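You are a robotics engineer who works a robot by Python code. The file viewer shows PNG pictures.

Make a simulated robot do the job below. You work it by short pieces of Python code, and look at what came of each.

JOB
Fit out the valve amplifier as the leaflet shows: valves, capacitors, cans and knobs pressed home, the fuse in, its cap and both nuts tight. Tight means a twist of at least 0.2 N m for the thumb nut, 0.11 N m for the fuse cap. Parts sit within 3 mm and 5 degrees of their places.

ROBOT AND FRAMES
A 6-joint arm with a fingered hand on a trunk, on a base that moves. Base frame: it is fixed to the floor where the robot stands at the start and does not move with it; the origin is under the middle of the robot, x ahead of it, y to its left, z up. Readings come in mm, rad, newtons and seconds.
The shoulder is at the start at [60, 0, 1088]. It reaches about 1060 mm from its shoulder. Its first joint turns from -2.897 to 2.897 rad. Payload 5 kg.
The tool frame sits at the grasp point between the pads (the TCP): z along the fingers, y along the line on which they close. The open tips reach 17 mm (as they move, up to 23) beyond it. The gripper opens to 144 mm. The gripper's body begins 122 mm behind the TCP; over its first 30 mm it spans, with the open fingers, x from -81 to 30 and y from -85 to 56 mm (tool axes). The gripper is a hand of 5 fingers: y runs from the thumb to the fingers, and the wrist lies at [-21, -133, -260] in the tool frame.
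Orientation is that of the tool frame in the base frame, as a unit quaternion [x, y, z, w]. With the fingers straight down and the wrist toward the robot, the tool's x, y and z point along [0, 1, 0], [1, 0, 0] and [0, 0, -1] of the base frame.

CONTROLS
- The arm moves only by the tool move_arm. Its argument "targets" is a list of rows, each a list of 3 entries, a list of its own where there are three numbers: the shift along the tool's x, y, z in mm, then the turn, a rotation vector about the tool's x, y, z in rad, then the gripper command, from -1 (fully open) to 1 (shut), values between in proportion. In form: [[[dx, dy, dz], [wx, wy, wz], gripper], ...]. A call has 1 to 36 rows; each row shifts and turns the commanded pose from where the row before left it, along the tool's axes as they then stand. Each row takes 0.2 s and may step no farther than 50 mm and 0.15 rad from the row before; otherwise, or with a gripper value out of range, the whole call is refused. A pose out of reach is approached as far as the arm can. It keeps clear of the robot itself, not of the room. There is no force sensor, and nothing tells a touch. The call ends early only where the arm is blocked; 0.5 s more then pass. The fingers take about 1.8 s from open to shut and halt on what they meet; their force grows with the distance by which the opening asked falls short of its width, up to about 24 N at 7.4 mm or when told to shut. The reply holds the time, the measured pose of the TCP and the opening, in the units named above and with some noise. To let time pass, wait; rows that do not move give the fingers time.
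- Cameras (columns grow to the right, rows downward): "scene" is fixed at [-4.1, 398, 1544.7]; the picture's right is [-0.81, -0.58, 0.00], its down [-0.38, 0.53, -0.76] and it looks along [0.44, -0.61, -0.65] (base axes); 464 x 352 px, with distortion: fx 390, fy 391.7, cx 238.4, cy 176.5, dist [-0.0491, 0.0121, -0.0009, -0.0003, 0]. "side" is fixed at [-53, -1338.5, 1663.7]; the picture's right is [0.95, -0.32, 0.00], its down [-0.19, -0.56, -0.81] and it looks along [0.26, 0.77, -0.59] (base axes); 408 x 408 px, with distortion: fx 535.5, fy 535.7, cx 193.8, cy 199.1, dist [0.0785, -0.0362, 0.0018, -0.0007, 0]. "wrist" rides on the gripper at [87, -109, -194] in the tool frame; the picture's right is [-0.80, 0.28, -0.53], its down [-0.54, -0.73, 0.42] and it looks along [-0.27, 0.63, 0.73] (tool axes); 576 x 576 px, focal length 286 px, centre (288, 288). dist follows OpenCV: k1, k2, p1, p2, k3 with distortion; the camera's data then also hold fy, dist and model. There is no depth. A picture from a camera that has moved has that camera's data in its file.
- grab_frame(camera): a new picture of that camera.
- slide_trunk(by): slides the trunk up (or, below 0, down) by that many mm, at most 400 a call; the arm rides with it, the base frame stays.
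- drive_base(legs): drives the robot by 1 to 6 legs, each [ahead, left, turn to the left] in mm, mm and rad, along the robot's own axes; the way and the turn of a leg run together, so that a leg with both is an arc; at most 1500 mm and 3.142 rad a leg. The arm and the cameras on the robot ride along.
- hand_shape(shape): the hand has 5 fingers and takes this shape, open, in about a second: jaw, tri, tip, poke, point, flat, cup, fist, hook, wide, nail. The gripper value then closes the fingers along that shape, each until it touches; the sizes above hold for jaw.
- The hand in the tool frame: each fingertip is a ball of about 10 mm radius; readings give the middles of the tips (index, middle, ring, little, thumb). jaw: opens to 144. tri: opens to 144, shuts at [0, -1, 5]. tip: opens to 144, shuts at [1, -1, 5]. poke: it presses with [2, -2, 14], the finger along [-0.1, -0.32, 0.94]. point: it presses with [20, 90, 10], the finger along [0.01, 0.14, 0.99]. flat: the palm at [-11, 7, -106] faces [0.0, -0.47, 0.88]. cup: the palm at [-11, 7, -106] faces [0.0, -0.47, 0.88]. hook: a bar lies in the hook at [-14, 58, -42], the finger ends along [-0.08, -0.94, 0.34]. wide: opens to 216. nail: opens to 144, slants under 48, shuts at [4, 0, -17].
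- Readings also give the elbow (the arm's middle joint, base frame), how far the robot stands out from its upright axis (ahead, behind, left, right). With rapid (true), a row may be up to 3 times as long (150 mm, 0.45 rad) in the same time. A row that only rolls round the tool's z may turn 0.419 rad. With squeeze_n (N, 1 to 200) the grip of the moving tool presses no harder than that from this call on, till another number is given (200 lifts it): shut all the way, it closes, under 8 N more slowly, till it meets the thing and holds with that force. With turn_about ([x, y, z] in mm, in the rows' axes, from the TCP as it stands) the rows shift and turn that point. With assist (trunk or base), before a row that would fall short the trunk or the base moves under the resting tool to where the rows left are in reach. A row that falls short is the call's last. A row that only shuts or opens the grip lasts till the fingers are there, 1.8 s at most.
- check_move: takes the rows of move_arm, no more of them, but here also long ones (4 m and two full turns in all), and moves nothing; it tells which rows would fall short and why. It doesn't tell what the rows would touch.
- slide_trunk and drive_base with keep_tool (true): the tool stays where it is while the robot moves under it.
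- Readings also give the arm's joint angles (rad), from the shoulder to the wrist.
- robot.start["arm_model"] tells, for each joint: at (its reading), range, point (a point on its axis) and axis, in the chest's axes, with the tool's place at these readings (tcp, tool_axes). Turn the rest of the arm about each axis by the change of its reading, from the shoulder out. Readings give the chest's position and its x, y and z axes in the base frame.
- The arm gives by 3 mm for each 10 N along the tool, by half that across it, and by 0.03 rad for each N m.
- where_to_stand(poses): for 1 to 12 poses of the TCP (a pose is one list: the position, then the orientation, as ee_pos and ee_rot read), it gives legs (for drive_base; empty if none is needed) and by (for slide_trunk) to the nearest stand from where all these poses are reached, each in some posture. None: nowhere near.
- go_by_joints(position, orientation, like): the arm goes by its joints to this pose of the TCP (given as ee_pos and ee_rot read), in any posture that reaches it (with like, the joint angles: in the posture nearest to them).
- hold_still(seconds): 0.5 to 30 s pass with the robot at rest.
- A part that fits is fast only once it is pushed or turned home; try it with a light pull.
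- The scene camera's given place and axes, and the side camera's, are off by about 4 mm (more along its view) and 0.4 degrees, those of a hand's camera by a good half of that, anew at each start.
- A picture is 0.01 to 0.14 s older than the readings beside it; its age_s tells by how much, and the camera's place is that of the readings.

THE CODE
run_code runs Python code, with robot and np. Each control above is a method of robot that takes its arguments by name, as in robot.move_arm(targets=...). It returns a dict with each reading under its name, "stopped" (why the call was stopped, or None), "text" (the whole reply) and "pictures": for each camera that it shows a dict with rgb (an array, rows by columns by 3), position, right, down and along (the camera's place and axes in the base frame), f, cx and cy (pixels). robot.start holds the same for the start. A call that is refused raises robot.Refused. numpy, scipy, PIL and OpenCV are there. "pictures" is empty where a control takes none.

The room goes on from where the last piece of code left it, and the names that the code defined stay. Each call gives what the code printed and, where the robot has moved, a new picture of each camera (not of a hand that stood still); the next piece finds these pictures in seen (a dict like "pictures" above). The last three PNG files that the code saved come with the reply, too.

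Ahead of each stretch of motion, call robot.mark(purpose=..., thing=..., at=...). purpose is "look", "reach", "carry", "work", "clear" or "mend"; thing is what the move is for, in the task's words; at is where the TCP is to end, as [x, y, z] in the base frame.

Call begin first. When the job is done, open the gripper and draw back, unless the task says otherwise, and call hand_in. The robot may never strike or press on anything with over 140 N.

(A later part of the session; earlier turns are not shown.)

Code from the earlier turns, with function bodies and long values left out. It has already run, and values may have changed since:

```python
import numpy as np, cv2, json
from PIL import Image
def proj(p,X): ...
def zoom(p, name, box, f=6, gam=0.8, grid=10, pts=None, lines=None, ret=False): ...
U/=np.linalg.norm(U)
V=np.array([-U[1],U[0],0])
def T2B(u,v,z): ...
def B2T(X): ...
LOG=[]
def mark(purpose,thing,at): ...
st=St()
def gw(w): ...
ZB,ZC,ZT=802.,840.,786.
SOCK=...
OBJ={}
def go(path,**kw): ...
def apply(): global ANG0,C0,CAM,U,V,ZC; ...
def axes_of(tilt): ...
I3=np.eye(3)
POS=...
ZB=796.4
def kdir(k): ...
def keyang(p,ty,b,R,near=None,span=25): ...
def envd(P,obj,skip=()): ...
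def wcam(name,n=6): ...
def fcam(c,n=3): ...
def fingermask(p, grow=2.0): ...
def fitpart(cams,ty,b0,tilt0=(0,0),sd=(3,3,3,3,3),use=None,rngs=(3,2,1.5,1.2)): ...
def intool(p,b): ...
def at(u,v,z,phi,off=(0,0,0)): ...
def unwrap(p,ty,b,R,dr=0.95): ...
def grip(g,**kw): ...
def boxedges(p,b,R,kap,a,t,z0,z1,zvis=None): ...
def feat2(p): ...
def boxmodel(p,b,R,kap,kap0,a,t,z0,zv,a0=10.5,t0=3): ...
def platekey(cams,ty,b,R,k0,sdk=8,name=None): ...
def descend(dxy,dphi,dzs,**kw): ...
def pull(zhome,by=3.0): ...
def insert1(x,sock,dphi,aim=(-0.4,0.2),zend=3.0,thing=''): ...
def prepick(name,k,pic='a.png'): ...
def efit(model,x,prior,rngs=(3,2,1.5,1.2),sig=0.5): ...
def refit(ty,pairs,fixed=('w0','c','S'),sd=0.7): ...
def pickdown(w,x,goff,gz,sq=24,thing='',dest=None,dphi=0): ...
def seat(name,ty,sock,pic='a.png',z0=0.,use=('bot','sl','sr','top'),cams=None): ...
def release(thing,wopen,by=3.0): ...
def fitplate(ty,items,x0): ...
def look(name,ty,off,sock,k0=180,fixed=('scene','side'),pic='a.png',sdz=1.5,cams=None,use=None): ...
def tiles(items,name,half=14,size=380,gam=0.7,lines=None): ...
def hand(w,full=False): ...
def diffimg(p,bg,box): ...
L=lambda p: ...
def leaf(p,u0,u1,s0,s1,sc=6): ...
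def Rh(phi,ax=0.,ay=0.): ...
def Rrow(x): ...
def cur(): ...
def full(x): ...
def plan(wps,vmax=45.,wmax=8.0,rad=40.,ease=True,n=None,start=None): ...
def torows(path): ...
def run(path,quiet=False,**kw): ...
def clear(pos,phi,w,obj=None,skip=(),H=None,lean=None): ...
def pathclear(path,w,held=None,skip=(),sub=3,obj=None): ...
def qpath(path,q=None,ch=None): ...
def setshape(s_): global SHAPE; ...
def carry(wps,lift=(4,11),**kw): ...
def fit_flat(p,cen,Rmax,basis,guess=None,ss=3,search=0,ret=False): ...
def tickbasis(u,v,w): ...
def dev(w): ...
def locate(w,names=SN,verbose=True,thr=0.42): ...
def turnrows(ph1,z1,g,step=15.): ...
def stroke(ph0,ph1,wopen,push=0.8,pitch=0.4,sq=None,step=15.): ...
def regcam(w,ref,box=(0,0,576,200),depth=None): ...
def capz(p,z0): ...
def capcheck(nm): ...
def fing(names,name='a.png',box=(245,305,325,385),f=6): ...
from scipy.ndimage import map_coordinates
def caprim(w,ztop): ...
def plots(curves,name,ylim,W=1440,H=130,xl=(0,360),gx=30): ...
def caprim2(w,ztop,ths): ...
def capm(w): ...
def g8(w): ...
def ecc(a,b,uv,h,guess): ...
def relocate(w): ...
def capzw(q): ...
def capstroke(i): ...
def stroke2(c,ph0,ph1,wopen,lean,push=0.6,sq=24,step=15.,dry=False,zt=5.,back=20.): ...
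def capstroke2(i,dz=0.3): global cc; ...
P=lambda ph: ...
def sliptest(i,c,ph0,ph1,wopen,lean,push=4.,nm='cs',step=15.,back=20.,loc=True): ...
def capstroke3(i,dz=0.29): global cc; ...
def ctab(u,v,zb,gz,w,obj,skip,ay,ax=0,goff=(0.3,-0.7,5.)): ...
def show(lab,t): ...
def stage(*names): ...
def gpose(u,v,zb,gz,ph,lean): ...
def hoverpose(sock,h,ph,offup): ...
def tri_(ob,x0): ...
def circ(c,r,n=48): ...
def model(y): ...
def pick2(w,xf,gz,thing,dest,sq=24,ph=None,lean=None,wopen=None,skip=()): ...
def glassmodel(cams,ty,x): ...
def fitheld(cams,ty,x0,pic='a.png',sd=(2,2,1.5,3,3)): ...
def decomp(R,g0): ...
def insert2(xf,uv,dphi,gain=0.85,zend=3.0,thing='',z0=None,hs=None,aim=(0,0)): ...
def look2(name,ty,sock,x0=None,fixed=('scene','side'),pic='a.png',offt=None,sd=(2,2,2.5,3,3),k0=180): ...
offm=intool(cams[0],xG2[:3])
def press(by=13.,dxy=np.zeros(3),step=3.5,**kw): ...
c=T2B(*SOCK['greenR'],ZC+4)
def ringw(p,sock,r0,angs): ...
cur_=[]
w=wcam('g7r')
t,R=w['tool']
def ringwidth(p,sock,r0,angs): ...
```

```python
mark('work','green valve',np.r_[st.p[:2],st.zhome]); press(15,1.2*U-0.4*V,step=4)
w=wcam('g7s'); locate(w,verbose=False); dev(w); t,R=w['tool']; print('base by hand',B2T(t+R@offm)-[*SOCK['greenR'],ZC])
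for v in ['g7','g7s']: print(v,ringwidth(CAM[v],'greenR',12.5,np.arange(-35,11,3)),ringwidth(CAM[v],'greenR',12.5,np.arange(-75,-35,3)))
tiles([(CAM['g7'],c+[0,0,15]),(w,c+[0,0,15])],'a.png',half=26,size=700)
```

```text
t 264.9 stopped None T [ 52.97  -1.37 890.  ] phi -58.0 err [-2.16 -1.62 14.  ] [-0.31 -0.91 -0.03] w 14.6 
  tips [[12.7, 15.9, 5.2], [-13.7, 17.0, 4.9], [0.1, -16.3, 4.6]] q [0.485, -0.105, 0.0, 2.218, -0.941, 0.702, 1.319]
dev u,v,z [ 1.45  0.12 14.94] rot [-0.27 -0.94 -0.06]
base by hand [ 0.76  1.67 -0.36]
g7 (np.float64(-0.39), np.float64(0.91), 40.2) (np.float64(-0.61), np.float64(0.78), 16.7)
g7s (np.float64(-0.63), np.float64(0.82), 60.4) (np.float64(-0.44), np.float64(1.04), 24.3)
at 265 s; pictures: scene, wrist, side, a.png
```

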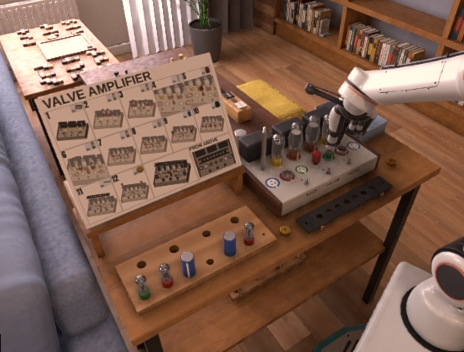

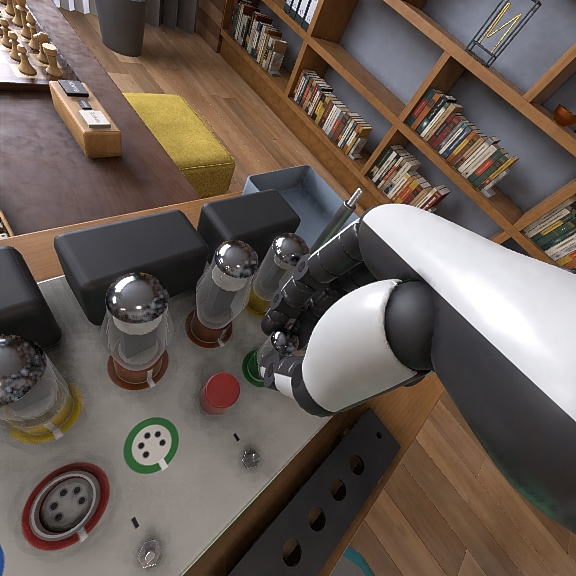

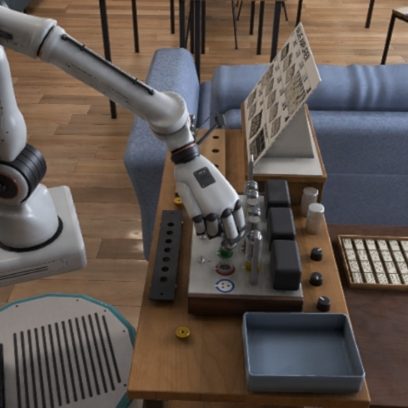

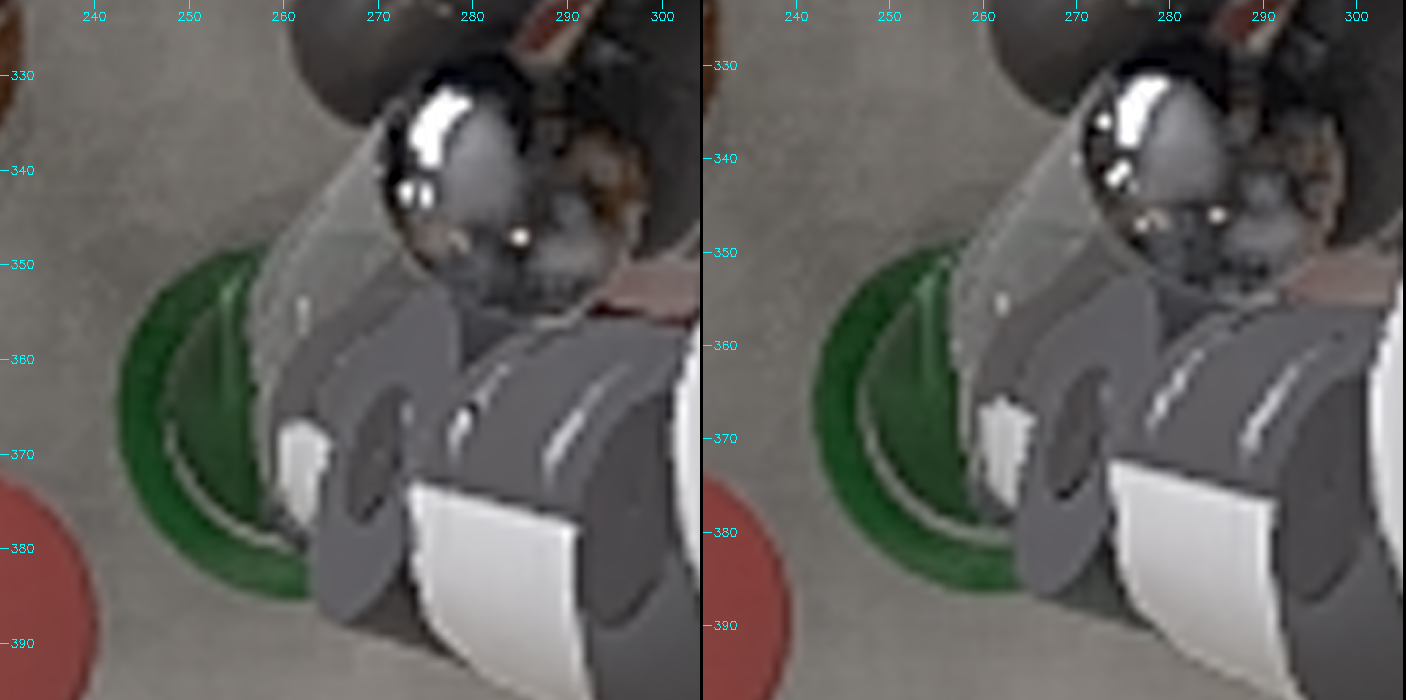

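```python
S0,D0=fcam('scene',10),fcam('side',10)
p=st.p.copy(); tg=np.r_[(p-0.6*U+0.1*V)[:2],st.zhome+2.8]
go([np.r_[p+(tg-p)*f_,st.phi,st.g,st.lean] for f_ in(0.35,0.65,0.88,1)],quiet=True)
w=wcam('g7t'); locate(w,verbose=False); dev(w); t,R=w['tool']; print('base by hand',B2T(t+R@offm)-[*SOCK['greenR'],ZC])
S1,D1=fcam('scene',10),fcam('side',10)
print(ringwidth(w,'greenR',12.5,np.arange(-35,11,3)),ringwidth(w,'greenR',12.5,np.arange(-75,-35,3)))
def diffs(pairs,c,name,h=12,f=16):
    cols=[]
    for a,b in pairs:
        uv=np.round(proj(a,c)[0]).astype(int); hh=h if 'dist' in a else 2*h; box=(uv[0]-hh,uv[1]-hh,uv[0]+hh,uv[1]+hh); ff=f*h/hh
        A,B=a['rgb'].astype(float),b['rgb'].astype(float); B=B*A.mean()/B.mean()
        cols.append(np.vstack([zoom(a,None,box,ff,.7,grid=5,ret=True),zoom(b,None,box,ff,.7,grid=5,ret=True),zoom(np.clip(128+4*(B-A),0,255),None,box,ff,1,grid=0,ret=True)]))
    Image.fromarray(np.hstack(cols)).save(name)
diffs([(S0,S1),(D0,D1),(CAM['g7s'],w)],c+[0,0,8],'a.png')
```

```text
dev u,v,z [ 1.82 -1.07 -1.21] rot [ 0.05 -0.23 -0.27]
base by hand [ 0.49 -0.14  1.27]
(np.float64(-0.65), np.float64(0.82), 63.4) (np.float64(-0.18), np.float64(0.88), 32.3)
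at 266 s; pictures: scene, wrist, side, a.png
```

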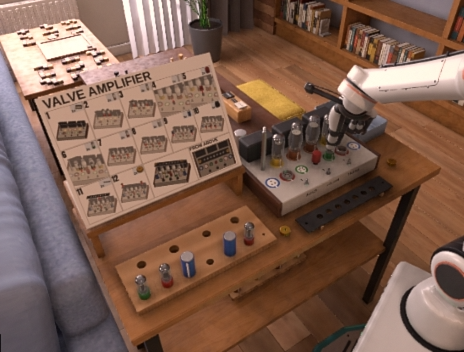

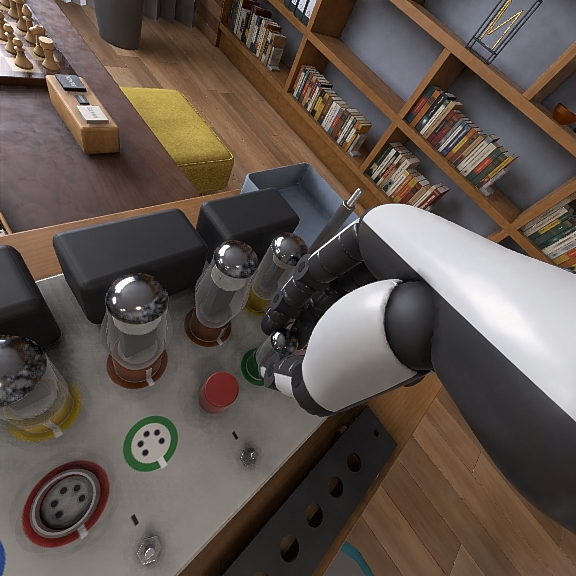

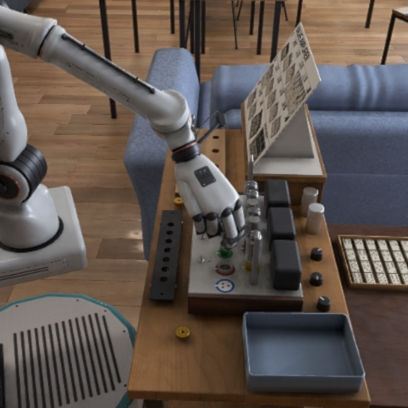

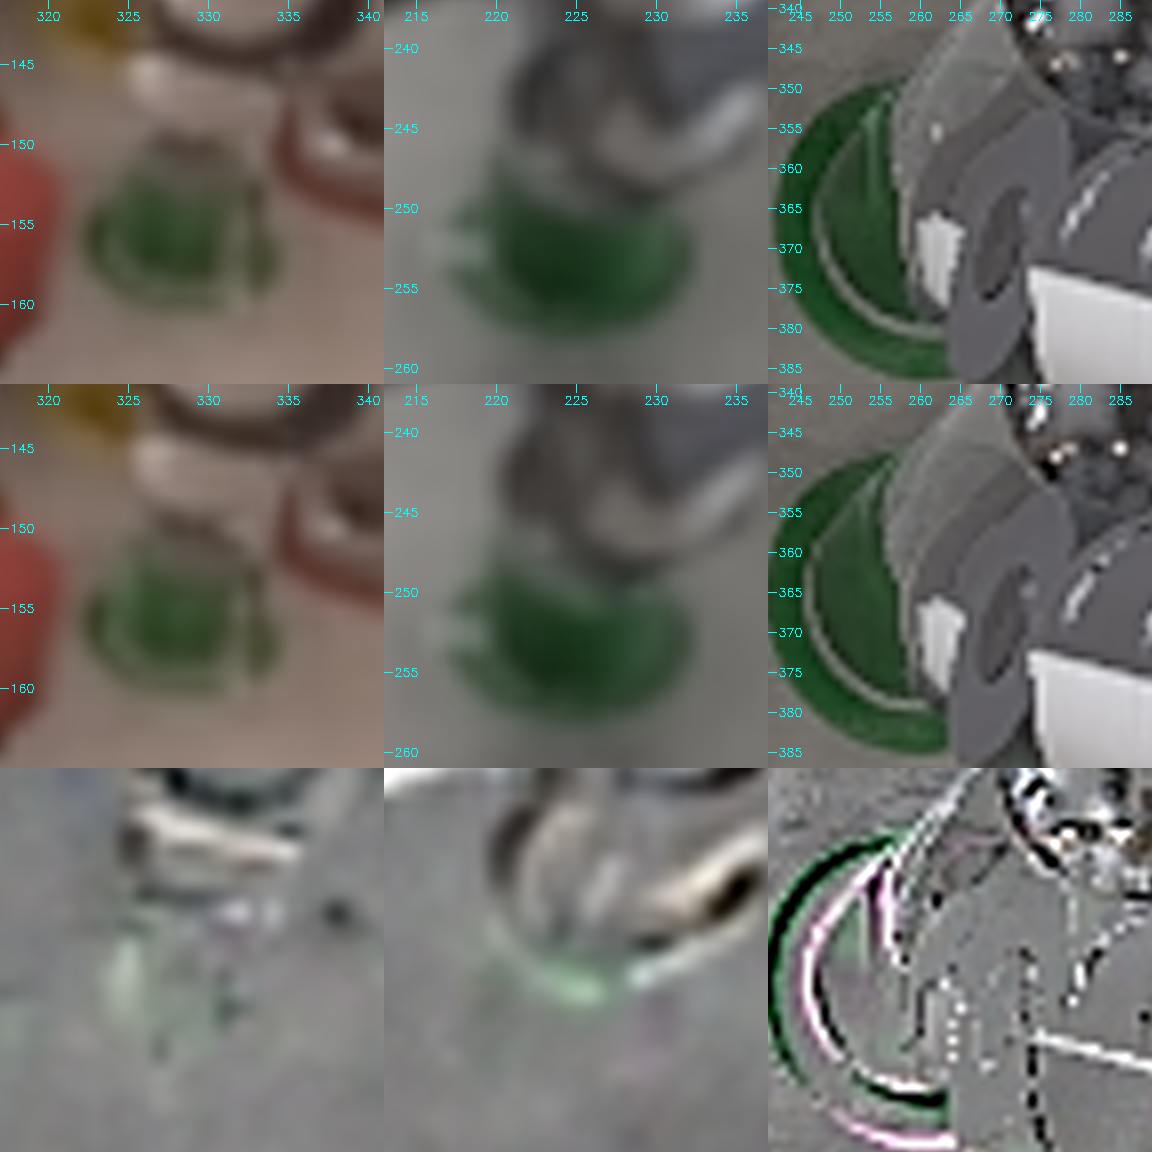

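```python
OBJ['greenR']=['green',*SOCK['greenR'],ZC]
def letgo(thing,wopen,dz=1.0):
    mark('clear',thing,st.p+[0,0,60]); return go([np.r_[st.p-[0,0,dz],st.phi,gw(wopen),st.lean]]*2,quiet=True)
letgo('green valve',28)
w=wcam('g7u'); locate(w,verbose=False); print(ringwidth(w,'greenR',12.5,np.arange(-35,11,3)),ringwidth(w,'greenR',12.5,np.arange(-75,-35,3)))
S2,D2=fcam('scene',8),fcam('side',8); diffs([(S0,S2),(D0,D2)],c+[0,0,8],'b.png')
g=gw(31); p=st.p.copy(); hov=gpose(*POS['green1'],56+35,-24,(0,0))
wps=[(p+[0,0,55]-4*V,st.phi-3,gw(28),20),(T2B(-40,-80,985),-58,g,50,(0,6)),(T2B(-480,-108,945),-32,g,80,(0,0)),(hov,-24,g,None,(0,0))]
path=plan(wps); c1=pathclear(path[:3],28,skip=('greenR',))[0]; c2=pathclear(path[2:],31)[0]; print(len(path),c1,c2)
```

```text
(np.float64(-0.68), np.float64(0.79), 62.1) (np.float64(-0.67), np.float64(0.93), 16.7)
18 (3.4, 'yellowR', 0) (-0.1, 'greenR', 0)
at 268 s; pictures: scene, wrist, side, b.png
```

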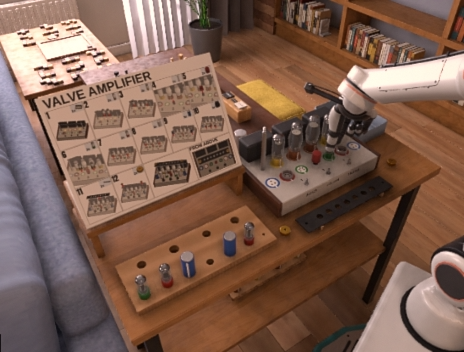

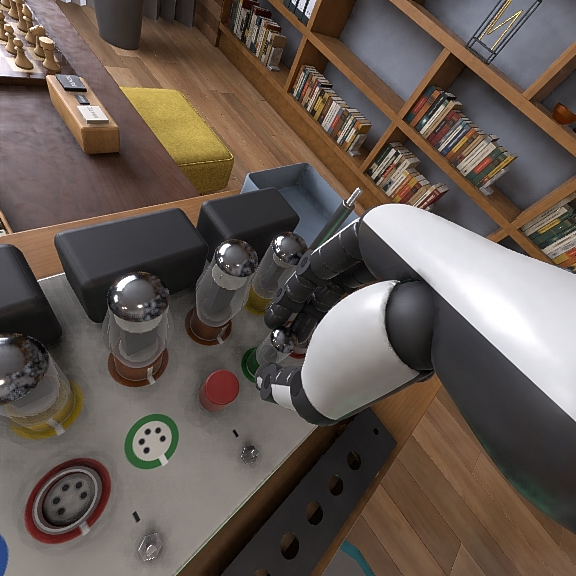

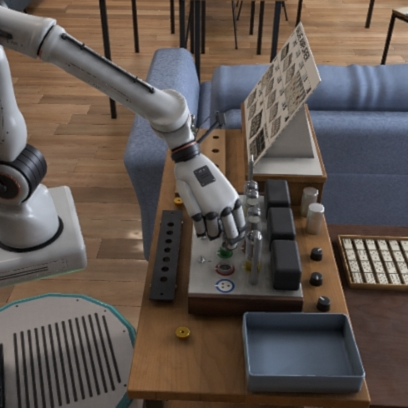

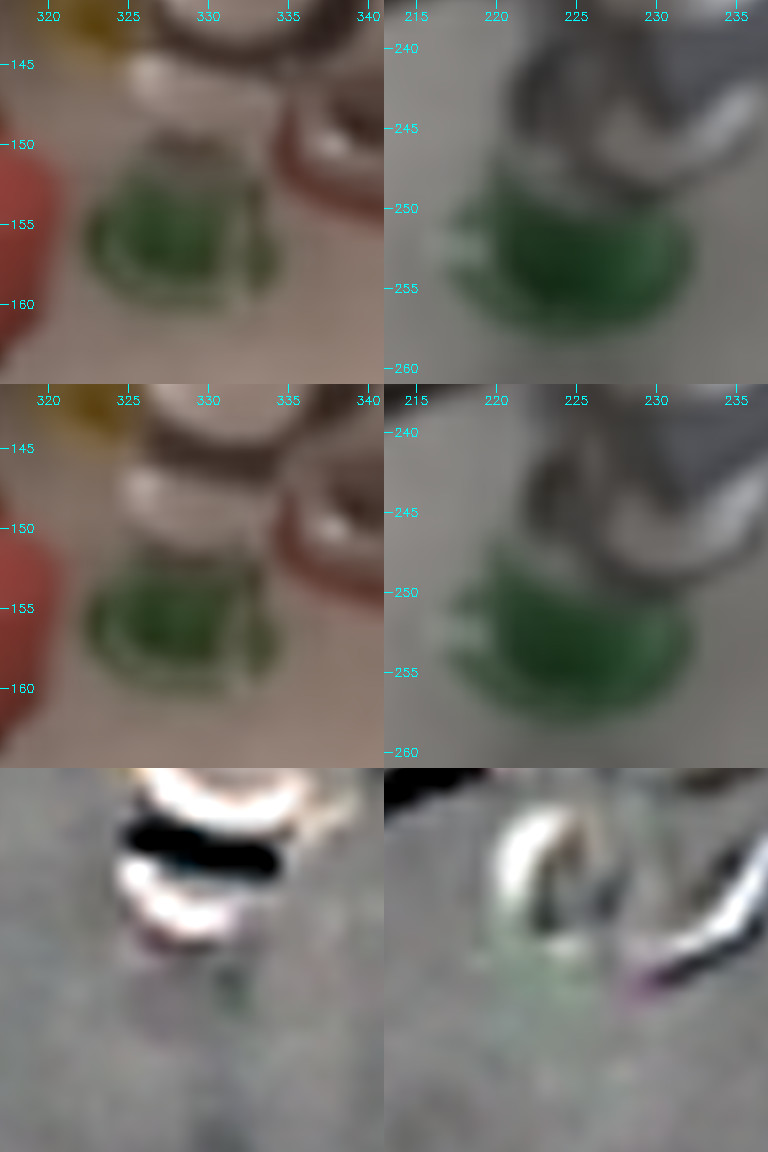

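```python
def pc(path,w,n0=2,skip=(),held=None):
    """clearance of the first n0 rows (skipping the thing just let go) and of the rest"""
    a=pathclear(path[:n0],w,held,skip=skip); sv=(st.p,st.phi,st.g,st.lean); x_=full(path[n0-1]); st.p,st.phi,st.g,st.lean=x_[:3],x_[3],x_[4],x_[5:7]
    try: b=pathclear(path[n0:],w,held)
    finally: st.p,st.phi,st.g,st.lean=sv
    return (a,b) if held else (a[0],b[0])
cs_=pc(path,29,2,('greenR',)); print(cs_); assert min(cs_[0][0],cs_[1][0])>2
mark('reach','green valve',hov); go(path)
wG,xG=prepick('g8','green1')
```

```text
((3.1, 'yellowR', 0), (17.0, 'green1', 15))
t 272.3 stopped None T [-578.37 -104.38  889.1 ] phi -24.0 err [ 2.49 -2.44  1.7 ] [-0.17 -0.19 -0.36] w 29.9 
  tips [[12.2, 24.6, 5.7], [-13.6, 25.2, 4.6], [0.5, -26.9, 4.2]] q [-0.752, 0.496, 0.0, 1.431, -1.124, 1.511, 1.332]
[-578.84 -107.38  796.3 ] [0.09 0.17] in tool [-1.51 -2.45 92.69]
stripe (None, 0, 0) plate
at 272 s; pictures: scene, wrist, side, a.png
```

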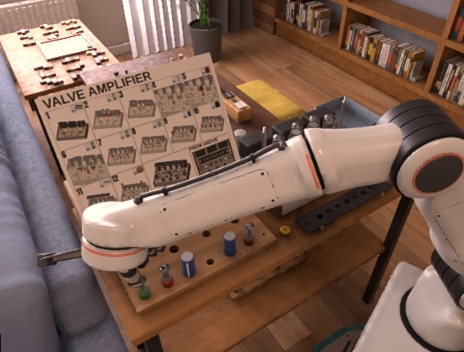

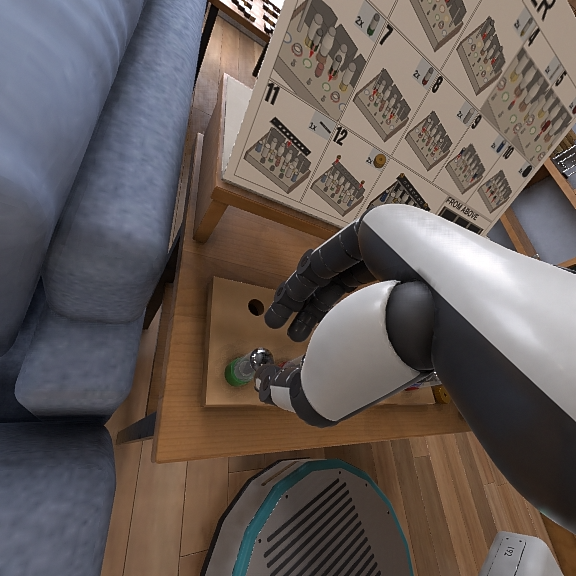

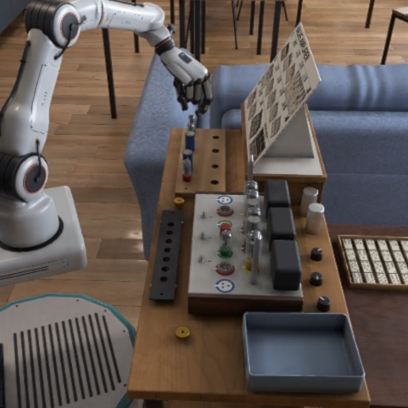

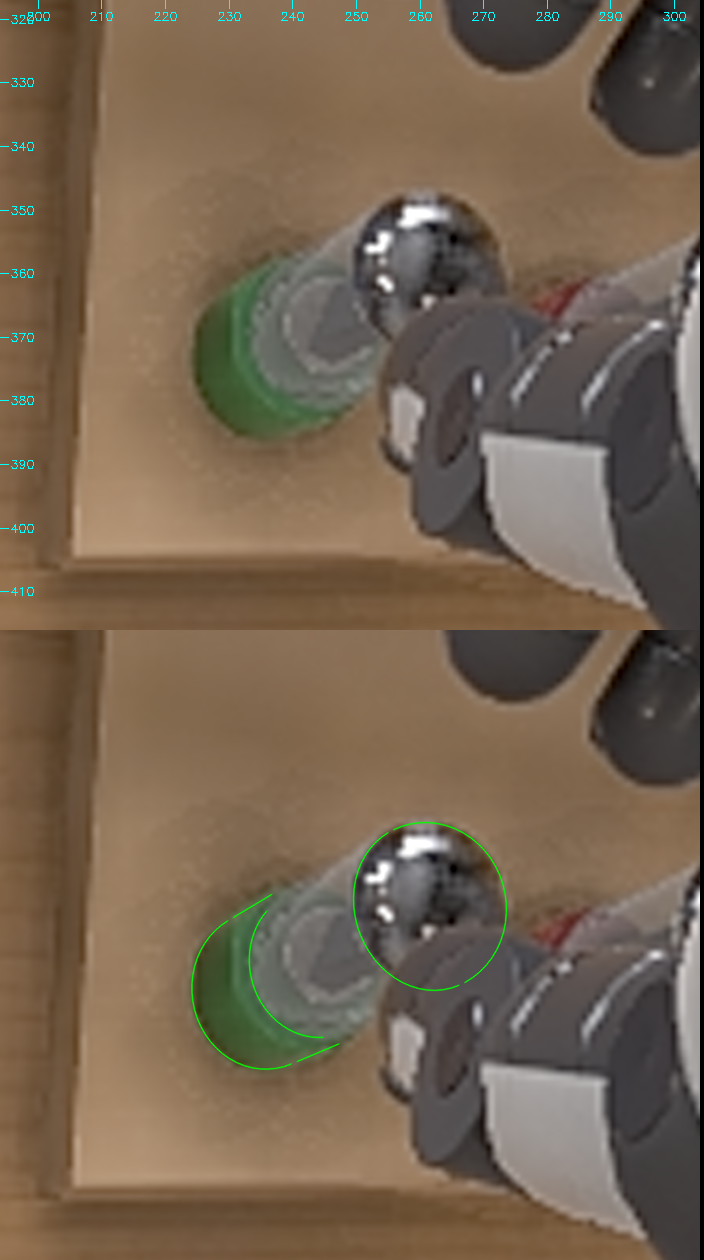

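```python
off,offup=pick2(wG,xG,55,'green valve',T2B(*SOCK['greenL'],ZC+55),skip=('green1',))
OBJ.pop('green1'); phP=-24-70-1.; hp=hoverpose('greenL',17,phP,offup)
wps=[(st.p+[0,0,85]+8*U,st.phi-3,1,30),(T2B(-290,-85,ZC+55+90),-65,1,80),(hp+[0,0,75]-25*V-15*U,phP,1,30),(hp+[0,0,25],phP,1,12),(hp,phP,1)]
path=carry(wps); cs_=pathclear(path,17,('green',offup)); print(len(path),cs_)
assert cs_[0][0]>4 and cs_[1][0]>4 and 11<st.r['grip_width']<21
go(path); xG,cams=look2('g9','green','greenL',offt=off)
```

```text
way down (13.5, 'red1', 2)
t 274.7 stopped None T [-578.56 -109.7   851.4 ] phi -24.0 err [-0.17 -0.07  1.22] [-0.17 -0.19 -0.36] w 13.7 
  tips [[13.1, 17.6, 5.8], [-13.0, 12.4, 5.5], [-0.1, -24.1, 4.6]] q [-0.757, 0.518, 0.0, 1.487, -1.114, 1.436, 1.417]
19 ((13.5, 'red1', 0), (7.3, 'red1', 4))
t 278.9 stopped None T [-48.05  -2.85 911.4 ] phi -95.0 err [-3.51 -2.17  1.13] [ 0.14  0.09 -0.12] w 12.3 
  tips [[12.7, 15.8, 6.3], [-12.6, 10.6, 5.8], [-0.4, -18.6, 2.7]] q [0.145, 0.202, 0.0, 1.784, -1.134, 1.702, 1.543]
locate ['blueL', 'blueR', 'tL'] [ 1.29 -0.43 -0.54  0.   -0.01 -0.07] maxres 0.5
base [-49.81   0.58  19.53] top leans to u,v (deg) [1.85 1.48] sd [0.2  0.15 0.44 0.25 0.31]
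rel. socket [ 2.2   0.58 19.53] in tool [ 1.32 -1.01 53.28] lag 0.8117902098032346
stripe [array([174.4,  17. ,  38.5])]
at 279 s; pictures: scene, wrist, side, a.png
```

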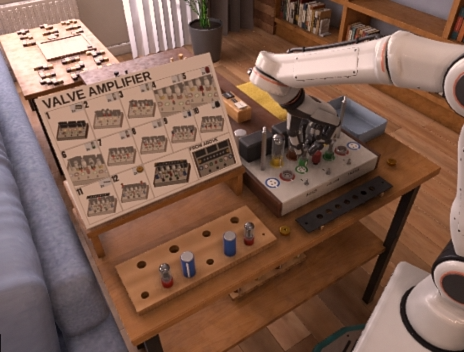

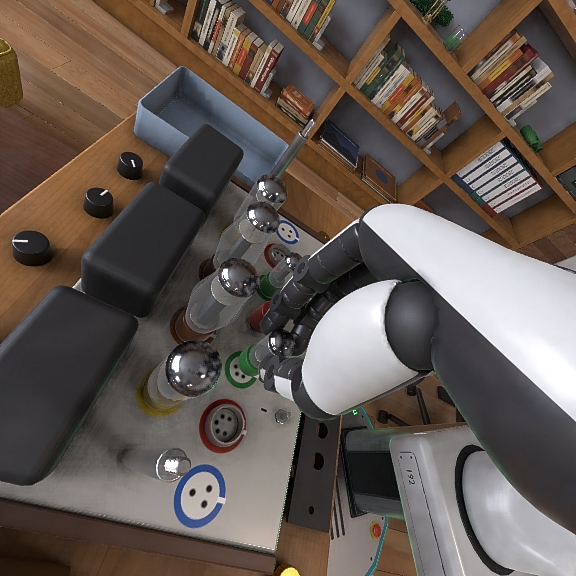

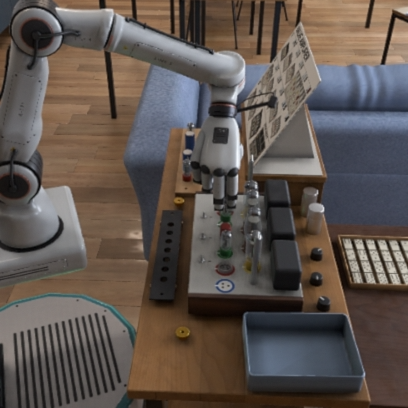

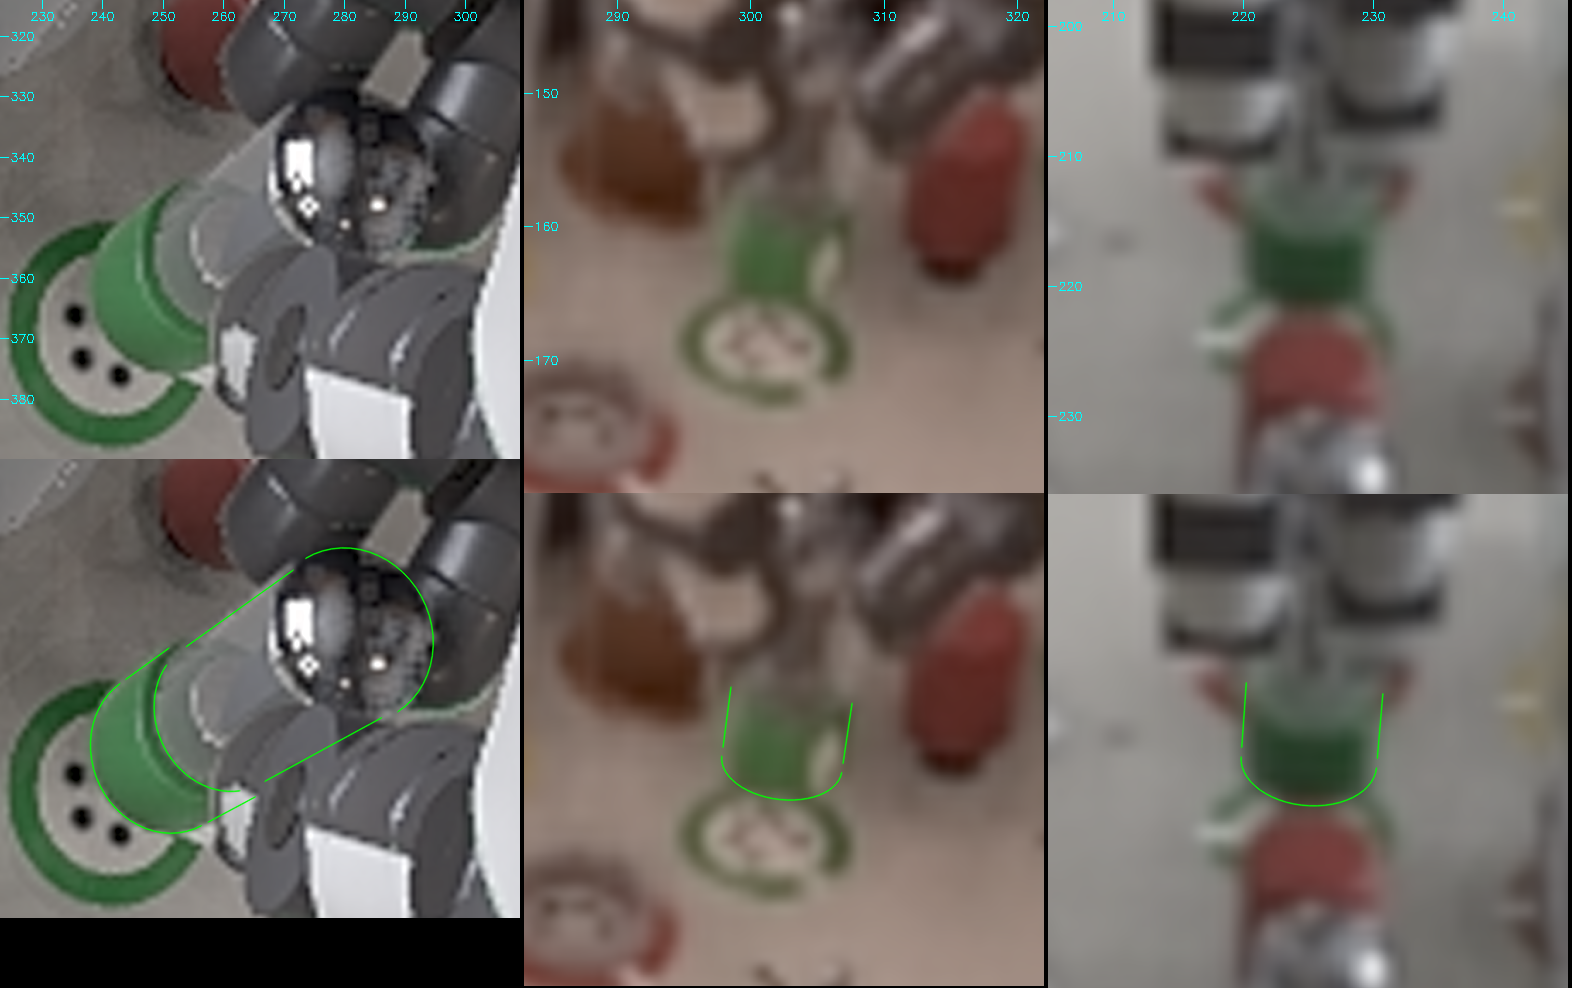

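```python
for p in (S0,S1,S2): print(np.round(keyang(p,'green',T2B(*SOCK['greenR'],ZC),I3,180)[:3],1))
for k in range(3):
    p=fcam('scene',8); print('now',np.round(keyang(p,'green',xG[:3],axes_of(xG[3:]),180)[:3],1),[round(keyang(p,'green',xG[:3]+d,axes_of(xG[3:]),180)[0],1) for d in(0.3*U,-0.3*U,0.3*V,-0.3*V)])
ks,zz,im=unwrap(p,'green',xG[:3],axes_of(xG[3:])); ks2,zz,im2=unwrap(S1,'green',T2B(*SOCK['greenR'],ZC),I3)
m=(zz>3)&(zz<14)
plots([('L now',ks,im[m][...,2].mean(0)),('R seated',ks2,im2[m][...,2].mean(0))],'b.png',(20,130),W=1000,H=250,xl=(90,240),gx=10)
```

```text
[176.5   7.1  45.5]
[179.1   6.5  48.5]
[176.    6.5  45. ]
now [174.3  17.2  38.5] [np.float64(173.2), np.float64(175.4), np.float64(175.5), np.float64(173.1)]
now [174.3  17.1  38.5] [np.float64(173.2), np.float64(175.5), np.float64(175.6), np.float64(173.1)]
now [174.3  17.2  38.5] [np.float64(173.2), np.float64(175.5), np.float64(175.5), np.float64(173.1)]
at 279 s; pictures: b.png
```

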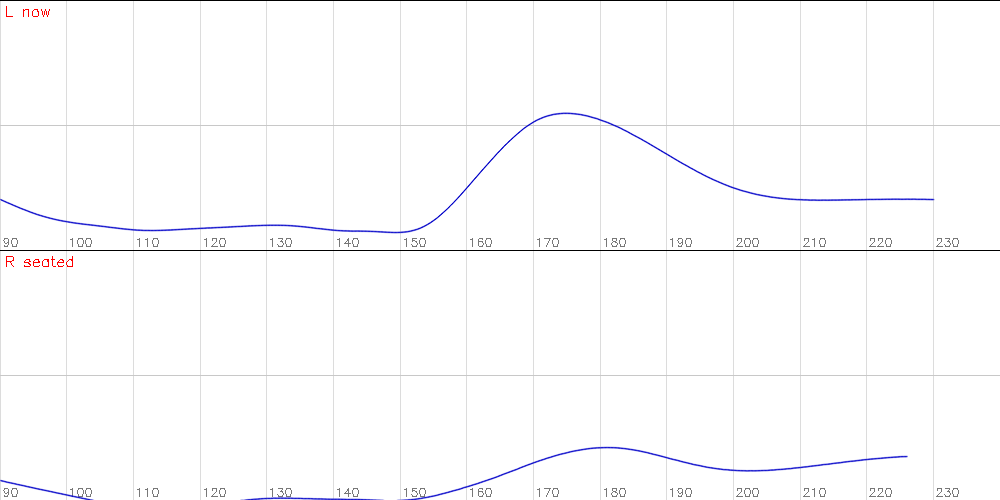

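```python
offm=intool(cams[0],xG[:3])
insert2(xG,SOCK['greenL'],2.5,thing='green valve',aim=(-0.1,-0.1),zend=2.0)
xG3,cams=look2('g10','green','greenL',offt=offm)
```

```text
new phi, lean [-92.52  -1.45   1.39]
t 280.5 stopped None T [-52.95  -2.93 897.4 ] phi -92.5 err [-1.3  -1.68  4.75] [-0.07 -0.31 -0.39] w 12.0 
  tips [[13.2, 14.8, 5.5], [-12.6, 10.6, 5.8], [0.0, -19.3, 4.1]] q [0.117, 0.19, 0.0, 1.848, -1.147, 1.627, 1.62]
locate ['blueL', 'blueR'] [ 0.04 -0.75  0.13 -0.01  0.    0.03] maxres 0.1
base [-51.81   0.38   5.68] top leans to u,v (deg) [-0.8  -0.17] sd [0.24 0.23 0.63 0.28 0.36]
rel. socket [0.21 0.38 5.68] in tool [ 1.6  -0.57 53.23] lag 4.470982590888411
stripe [array([177.2,   9.9,  40.5])]
at 280 s; pictures: scene, wrist, side, a.png
```

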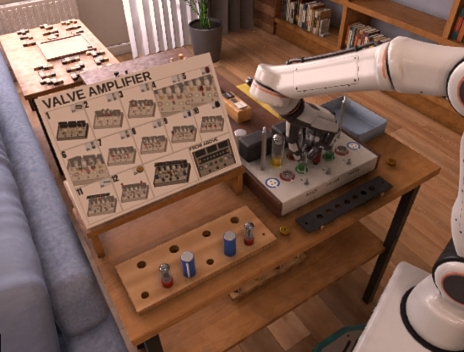

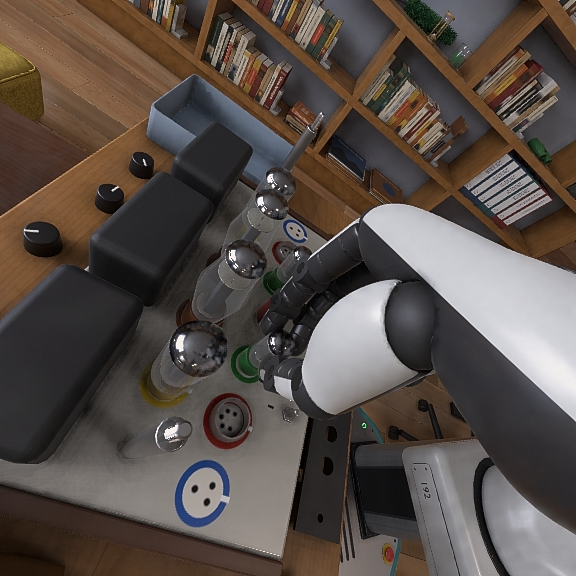

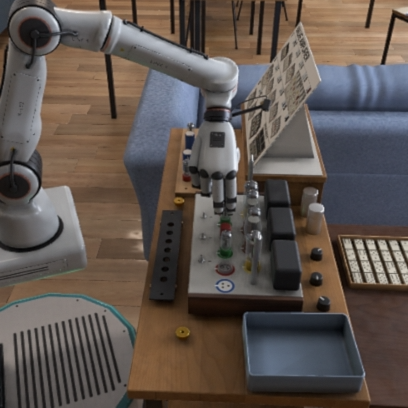

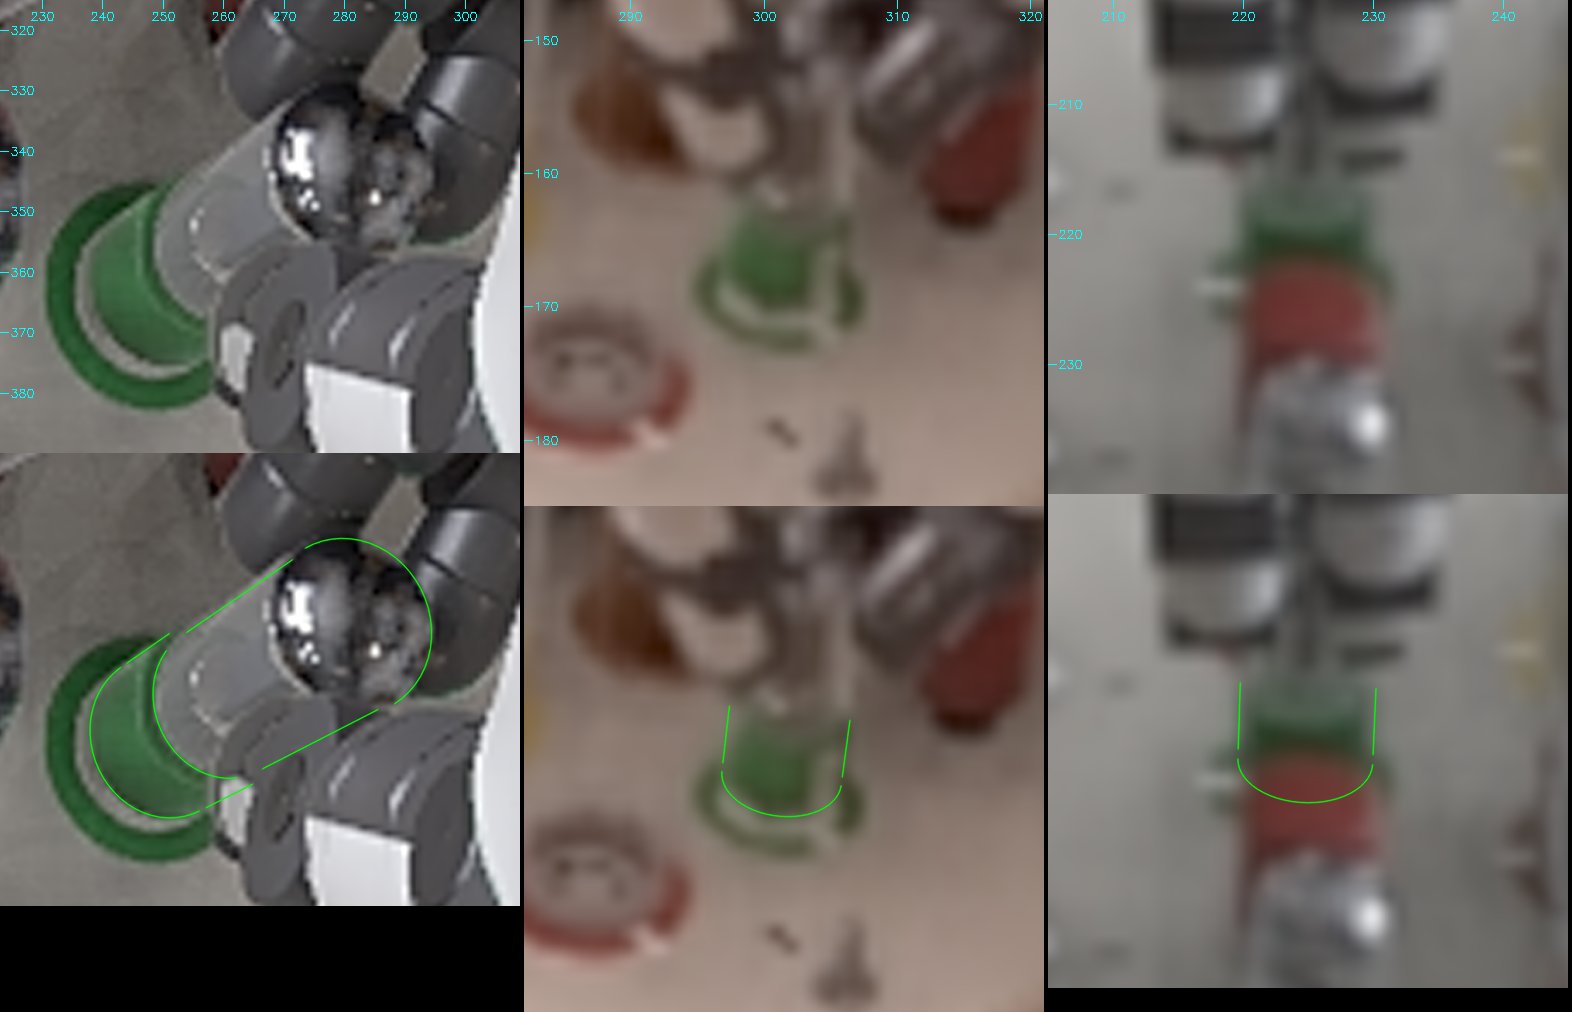

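```python
def homecheck(name,sock,r0=12.5,angs=None):
    w=wcam(name); locate(w,verbose=False); dev(w); t,R=w['tool']; print('base by hand',B2T(t+R@offm)-[*SOCK[sock],ZC])
    return [w,fcam('scene',8),fcam('side',8)]
def lightpull(by=2.6):
    p=st.p.copy(); tg=np.r_[p[:2],st.zhome+by]
    return go([np.r_[p+(tg-p)*f_,st.phi,st.g,st.lean] for f_ in(0.4,0.75,1)],quiet=True)
press(12.5,step=4); A_=homecheck('g11','greenL'); print([ringwidth(A_[0],'greenL',12.5,np.arange(a,a+30,3)) for a in(-60,-30,0)])
t,R=A_[0]['tool']; assert (t+R@offm)[2]-ZC<0.8
lightpull(); B_=homecheck('g12','greenL'); print([ringwidth(B_[0],'greenL',12.5,np.arange(a,a+30,3)) for a in(-60,-30,0)])
diffs([(A_[1],B_[1]),(A_[0],B_[0])],T2B(*SOCK['greenL'],ZC+10),'a.png')
```

```text
t 281.9 stopped None T [-52.93  -3.24 890.8 ] phi -92.5 err [-1.6  -1.58 12.65] [-0.12 -0.53 -0.28] w 14.5 
  tips [[12.2, 15.7, 5.8], [-13.9, 11.1, 4.2], [-0.4, -19.3, 2.6]] q [0.115, 0.195, 0.0, 1.859, -1.143, 1.604, 1.646]
dev u,v,z [ 1.68  0.41 12.66] rot [-0.17 -0.55 -0.3 ]
base by hand [-0.86  1.21 -0.68]
[(np.float64(-0.27), np.float64(0.91), 16.3), (np.float64(-0.26), np.float64(0.97), 23.4), (np.float64(-0.28), np.float64(0.98), 32.6)]
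dev u,v,z [ 1.65 -0.33 -1.22] rot [ 0.13 -0.02 -0.28]
base by hand [-0.97 -0.08  0.51]
[(np.float64(-0.3), np.float64(0.8), 26.9), (np.float64(-0.31), np.float64(0.86), 34.0), (np.float64(-0.28), np.float64(0.92), 37.5)]
at 283 s; pictures: scene, wrist, side, a.png
```

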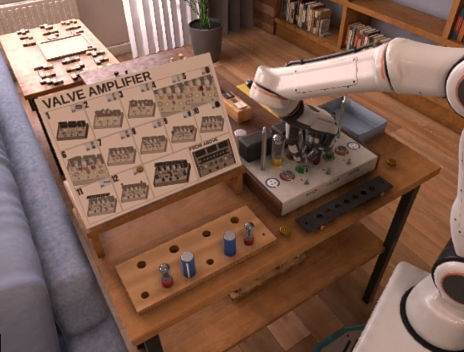

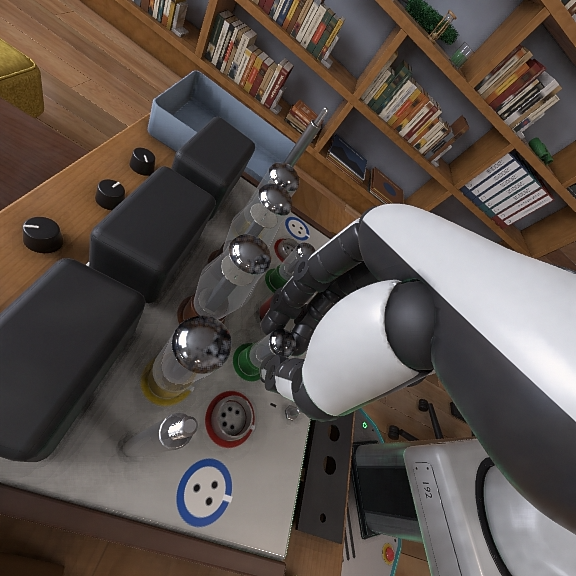

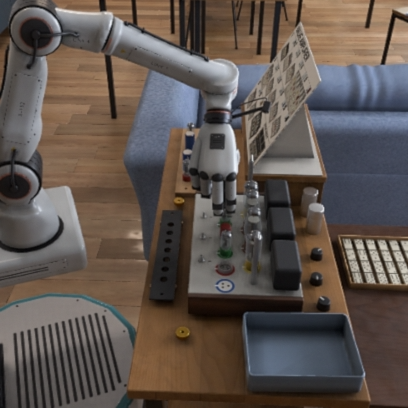

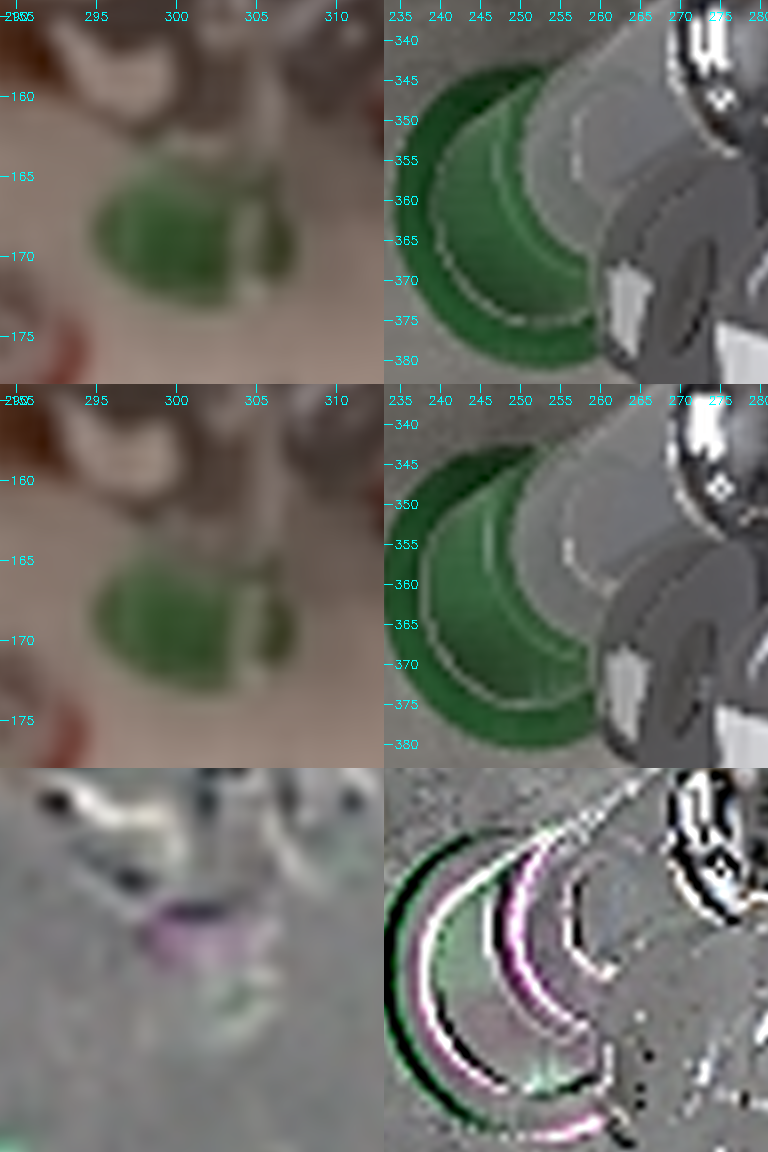

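```python
OBJ['greenL']=['green',*SOCK['greenL'],ZC]
def fine(s,uv,zb,gz,w,phs,leans,obj=None,skip=()):
    H=hand(w)
    for L_ in leans:
        cs=[clear(gpose(*uv,zb,gz,ph,L_),ph,w,obj,skip,H,L_) for ph in phs]; i=int(np.argmax([c_[0] for c_ in cs]))
        print('%-6s'%s,L_,' '.join('%5.1f'%c_[0] for c_ in cs),'best',phs[i],cs[i][1])
phs=list(range(-150,-119,3)); print(phs); fine('redL',SOCK['redL'],ZC,56,26,phs,[(0,0),(0,6),(0,10),(0,13),(0,16)])
fine('redR',SOCK['redR'],ZC,56,26,phs,[(0,0),(0,6)])
phs=list(range(-72,-41,3)); print(phs); fine('redR',SOCK['redR'],ZC,56,26,phs,[(0,0),(0,6),(0,10)]); fine('redL',SOCK['redL'],ZC,56,26,phs,[(0,0),(0,10)])
phs=list(range(120,151,3)); print(phs); fine('redL',SOCK['redL'],ZC,56,26,phs,[(0,0),(0,-6)])
for k,phs in [('red1',list(range(21,52,3))),('red2',list(range(-192,-161,3))),('red2',list(range(0,31,3)))]:
    print(phs); fine(k,POS[k][:2],ZB,56,29,phs,[(0,0),(0,12)],skip=(k,))
```

```text
[-150, -147, -144, -141, -138, -135, -132, -129, -126, -123, -120]
redL   (0, 0)  -6.8  -7.3  -7.2  -6.5  -5.2  -3.5  -1.4  -0.2  -2.0  -3.5  -4.8 best -129 greenL
redL   (0, 6)  -7.3  -6.1  -4.5  -2.4  -0.1   2.5   3.0   1.4  -0.2  -1.8  -3.1 best -132 greenL
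redL   (0, 10)  -5.7  -3.6  -1.2   1.3   4.1   5.4   3.8   2.2   0.8  -0.7  -2.1 best -135 greenL
redL   (0, 13)  -3.7  -1.1   1.6   4.5   7.4   5.9   4.4   2.9   1.4   0.0  -1.3 best -138 greenL
redL   (0, 16)  -1.2   1.7   4.7   7.7   7.8   6.4   5.0   3.5   2.1   0.7  -0.6 best -138 greenL
redR   (0, 0)  -2.7  -0.5   1.8   4.1   6.5   8.9  10.0  10.0   9.4   7.7   6.0 best -132 brownR
redR   (0, 6)   1.3   3.7   5.8   7.9   9.2   9.4  10.0   9.5   7.7   6.0   4.3 best -132 brownR
[-72, -69, -66, -63, -60, -57, -54, -51, -48, -45, -42]
redR   (0, 0)   0.4   2.0   3.3   4.9   5.9   3.7   2.0   0.7   0.0  -0.0   0.6 best -60 post1
redR   (0, 6)   1.7   3.1   4.6   6.2   7.9   8.1   5.9   3.9   2.4   1.3   0.8 best -57 post1
redR   (0, 10)   2.3   3.8   5.4   7.1   8.8  10.4   8.8   6.5   4.6   2.9   1.8 best -57 greenR
redL   (0, 0) -15.1 -15.1 -14.0 -11.8  -9.5  -7.1  -4.7  -2.3  -0.2  -2.3  -4.9 best -48 greenL
redL   (0, 10) -17.3 -16.4 -14.7 -13.2 -10.7  -8.1  -5.5  -3.0  -0.6   0.3  -2.0 best -45 brownL
[120, 123, 126, 129, 132, 135, 138, 141, 144, 147, 150]
redL   (0, 0)   1.0   1.4   1.7   1.7   2.1   2.8   3.5   3.5   1.2  -1.1  -3.3 best 138 post-1
redL   (0, -6)   4.8   6.5   8.2   8.9   9.0   9.5   9.3   7.4   5.3   3.1   0.8 best 135 brownL
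[21, 24, 27, 30, 33, 36, 39, 42, 45, 48, 51]
red1   (0, 0)  26.2  24.9  23.7  22.3  20.8  19.2  17.5  15.9  14.1  12.4  10.7 best 21 blue1
red1   (0, 12)  25.5  23.9  22.2  20.4  18.7  16.9  15.0  13.1  11.2   9.4   7.7 best 21 blue1
[-192, -189, -186, -183, -180, -177, -174, -171, -168, -165, -162]
red2   (0, 0)  17.9  19.4  20.8  22.3  23.7  25.1  26.6  28.0  29.4  28.9  27.6 best -168 blue2
red2   (0, 12)  18.2  19.6  21.1  22.5  24.0  25.4  26.8  28.2  29.3  28.6  27.1 best -168 blue2
[0, 3, 6, 9, 12, 15, 18, 21, 24, 27, 30]
red2   (0, 0)  25.1  23.7  22.3  20.9  19.5  18.1  16.7  15.4  14.1  12.8  11.4 best 0 blue2
red2   (0, 12)  25.3  23.9  22.5  21.1  19.7  18.3  17.0  15.6  14.3  13.1  11.8 best 0 blue2
at 283 s; pictures: none, as the robot has not moved
```

```python
letgo('green valve',28)
g=gw(30); p=st.p.copy(); LN=(0,14); hov=gpose(*POS['red1'],55+37,32,LN)
wps=[(p+[0,0,55]-4*V,st.phi,gw(28),20),(T2B(-150,-80,985),-70,g,50,(0,4)),(T2B(-440,-108,945),15,g,80,LN),(hov,32,g,None,LN)]
path=plan(wps); cs_=pc(path,29,2,('greenL',)); print(len(path),cs_); assert min(cs_[0][0],cs_[1][0])>2
mark('reach','red valve',hov); go(path)
wG,xG=prepick('r1','red1')
cr=T2B(*SOCK['redL'],ZC)
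tiles([(CAM[n],cr+[0,0,4]) for n in('cs28','g7','g12')],'b.png',half=21,size=520,lines=lambda p:[circ(cr+[0,0,8],13.5),circ(cr+[0,0,8],15.5),circ(cr,15.5)])
```

```text
19 ((15.5, 'cap', 0), (16.7, 'red1', 16))
t 289.5 stopped None T [-522.92 -106.54  890.1 ] phi 32.0 err [-0.47 -1.4   1.92] [-0.13  0.01 -0.3 ] w 29.6 
  tips [[12.1, 23.9, 6.6], [-12.8, 24.8, 5.4], [-0.5, -27.6, 4.1]] q [-0.396, 0.098, 0.0, 2.004, 0.075, 0.421, 0.038]
[-524.98 -107.6   796.34] [0.16 0.11] in tool [-20.49  -0.92  91.6 ]
stripe (None, 0, 0) plate
at 289 s; pictures: scene, wrist, side, a.png, b.png
```

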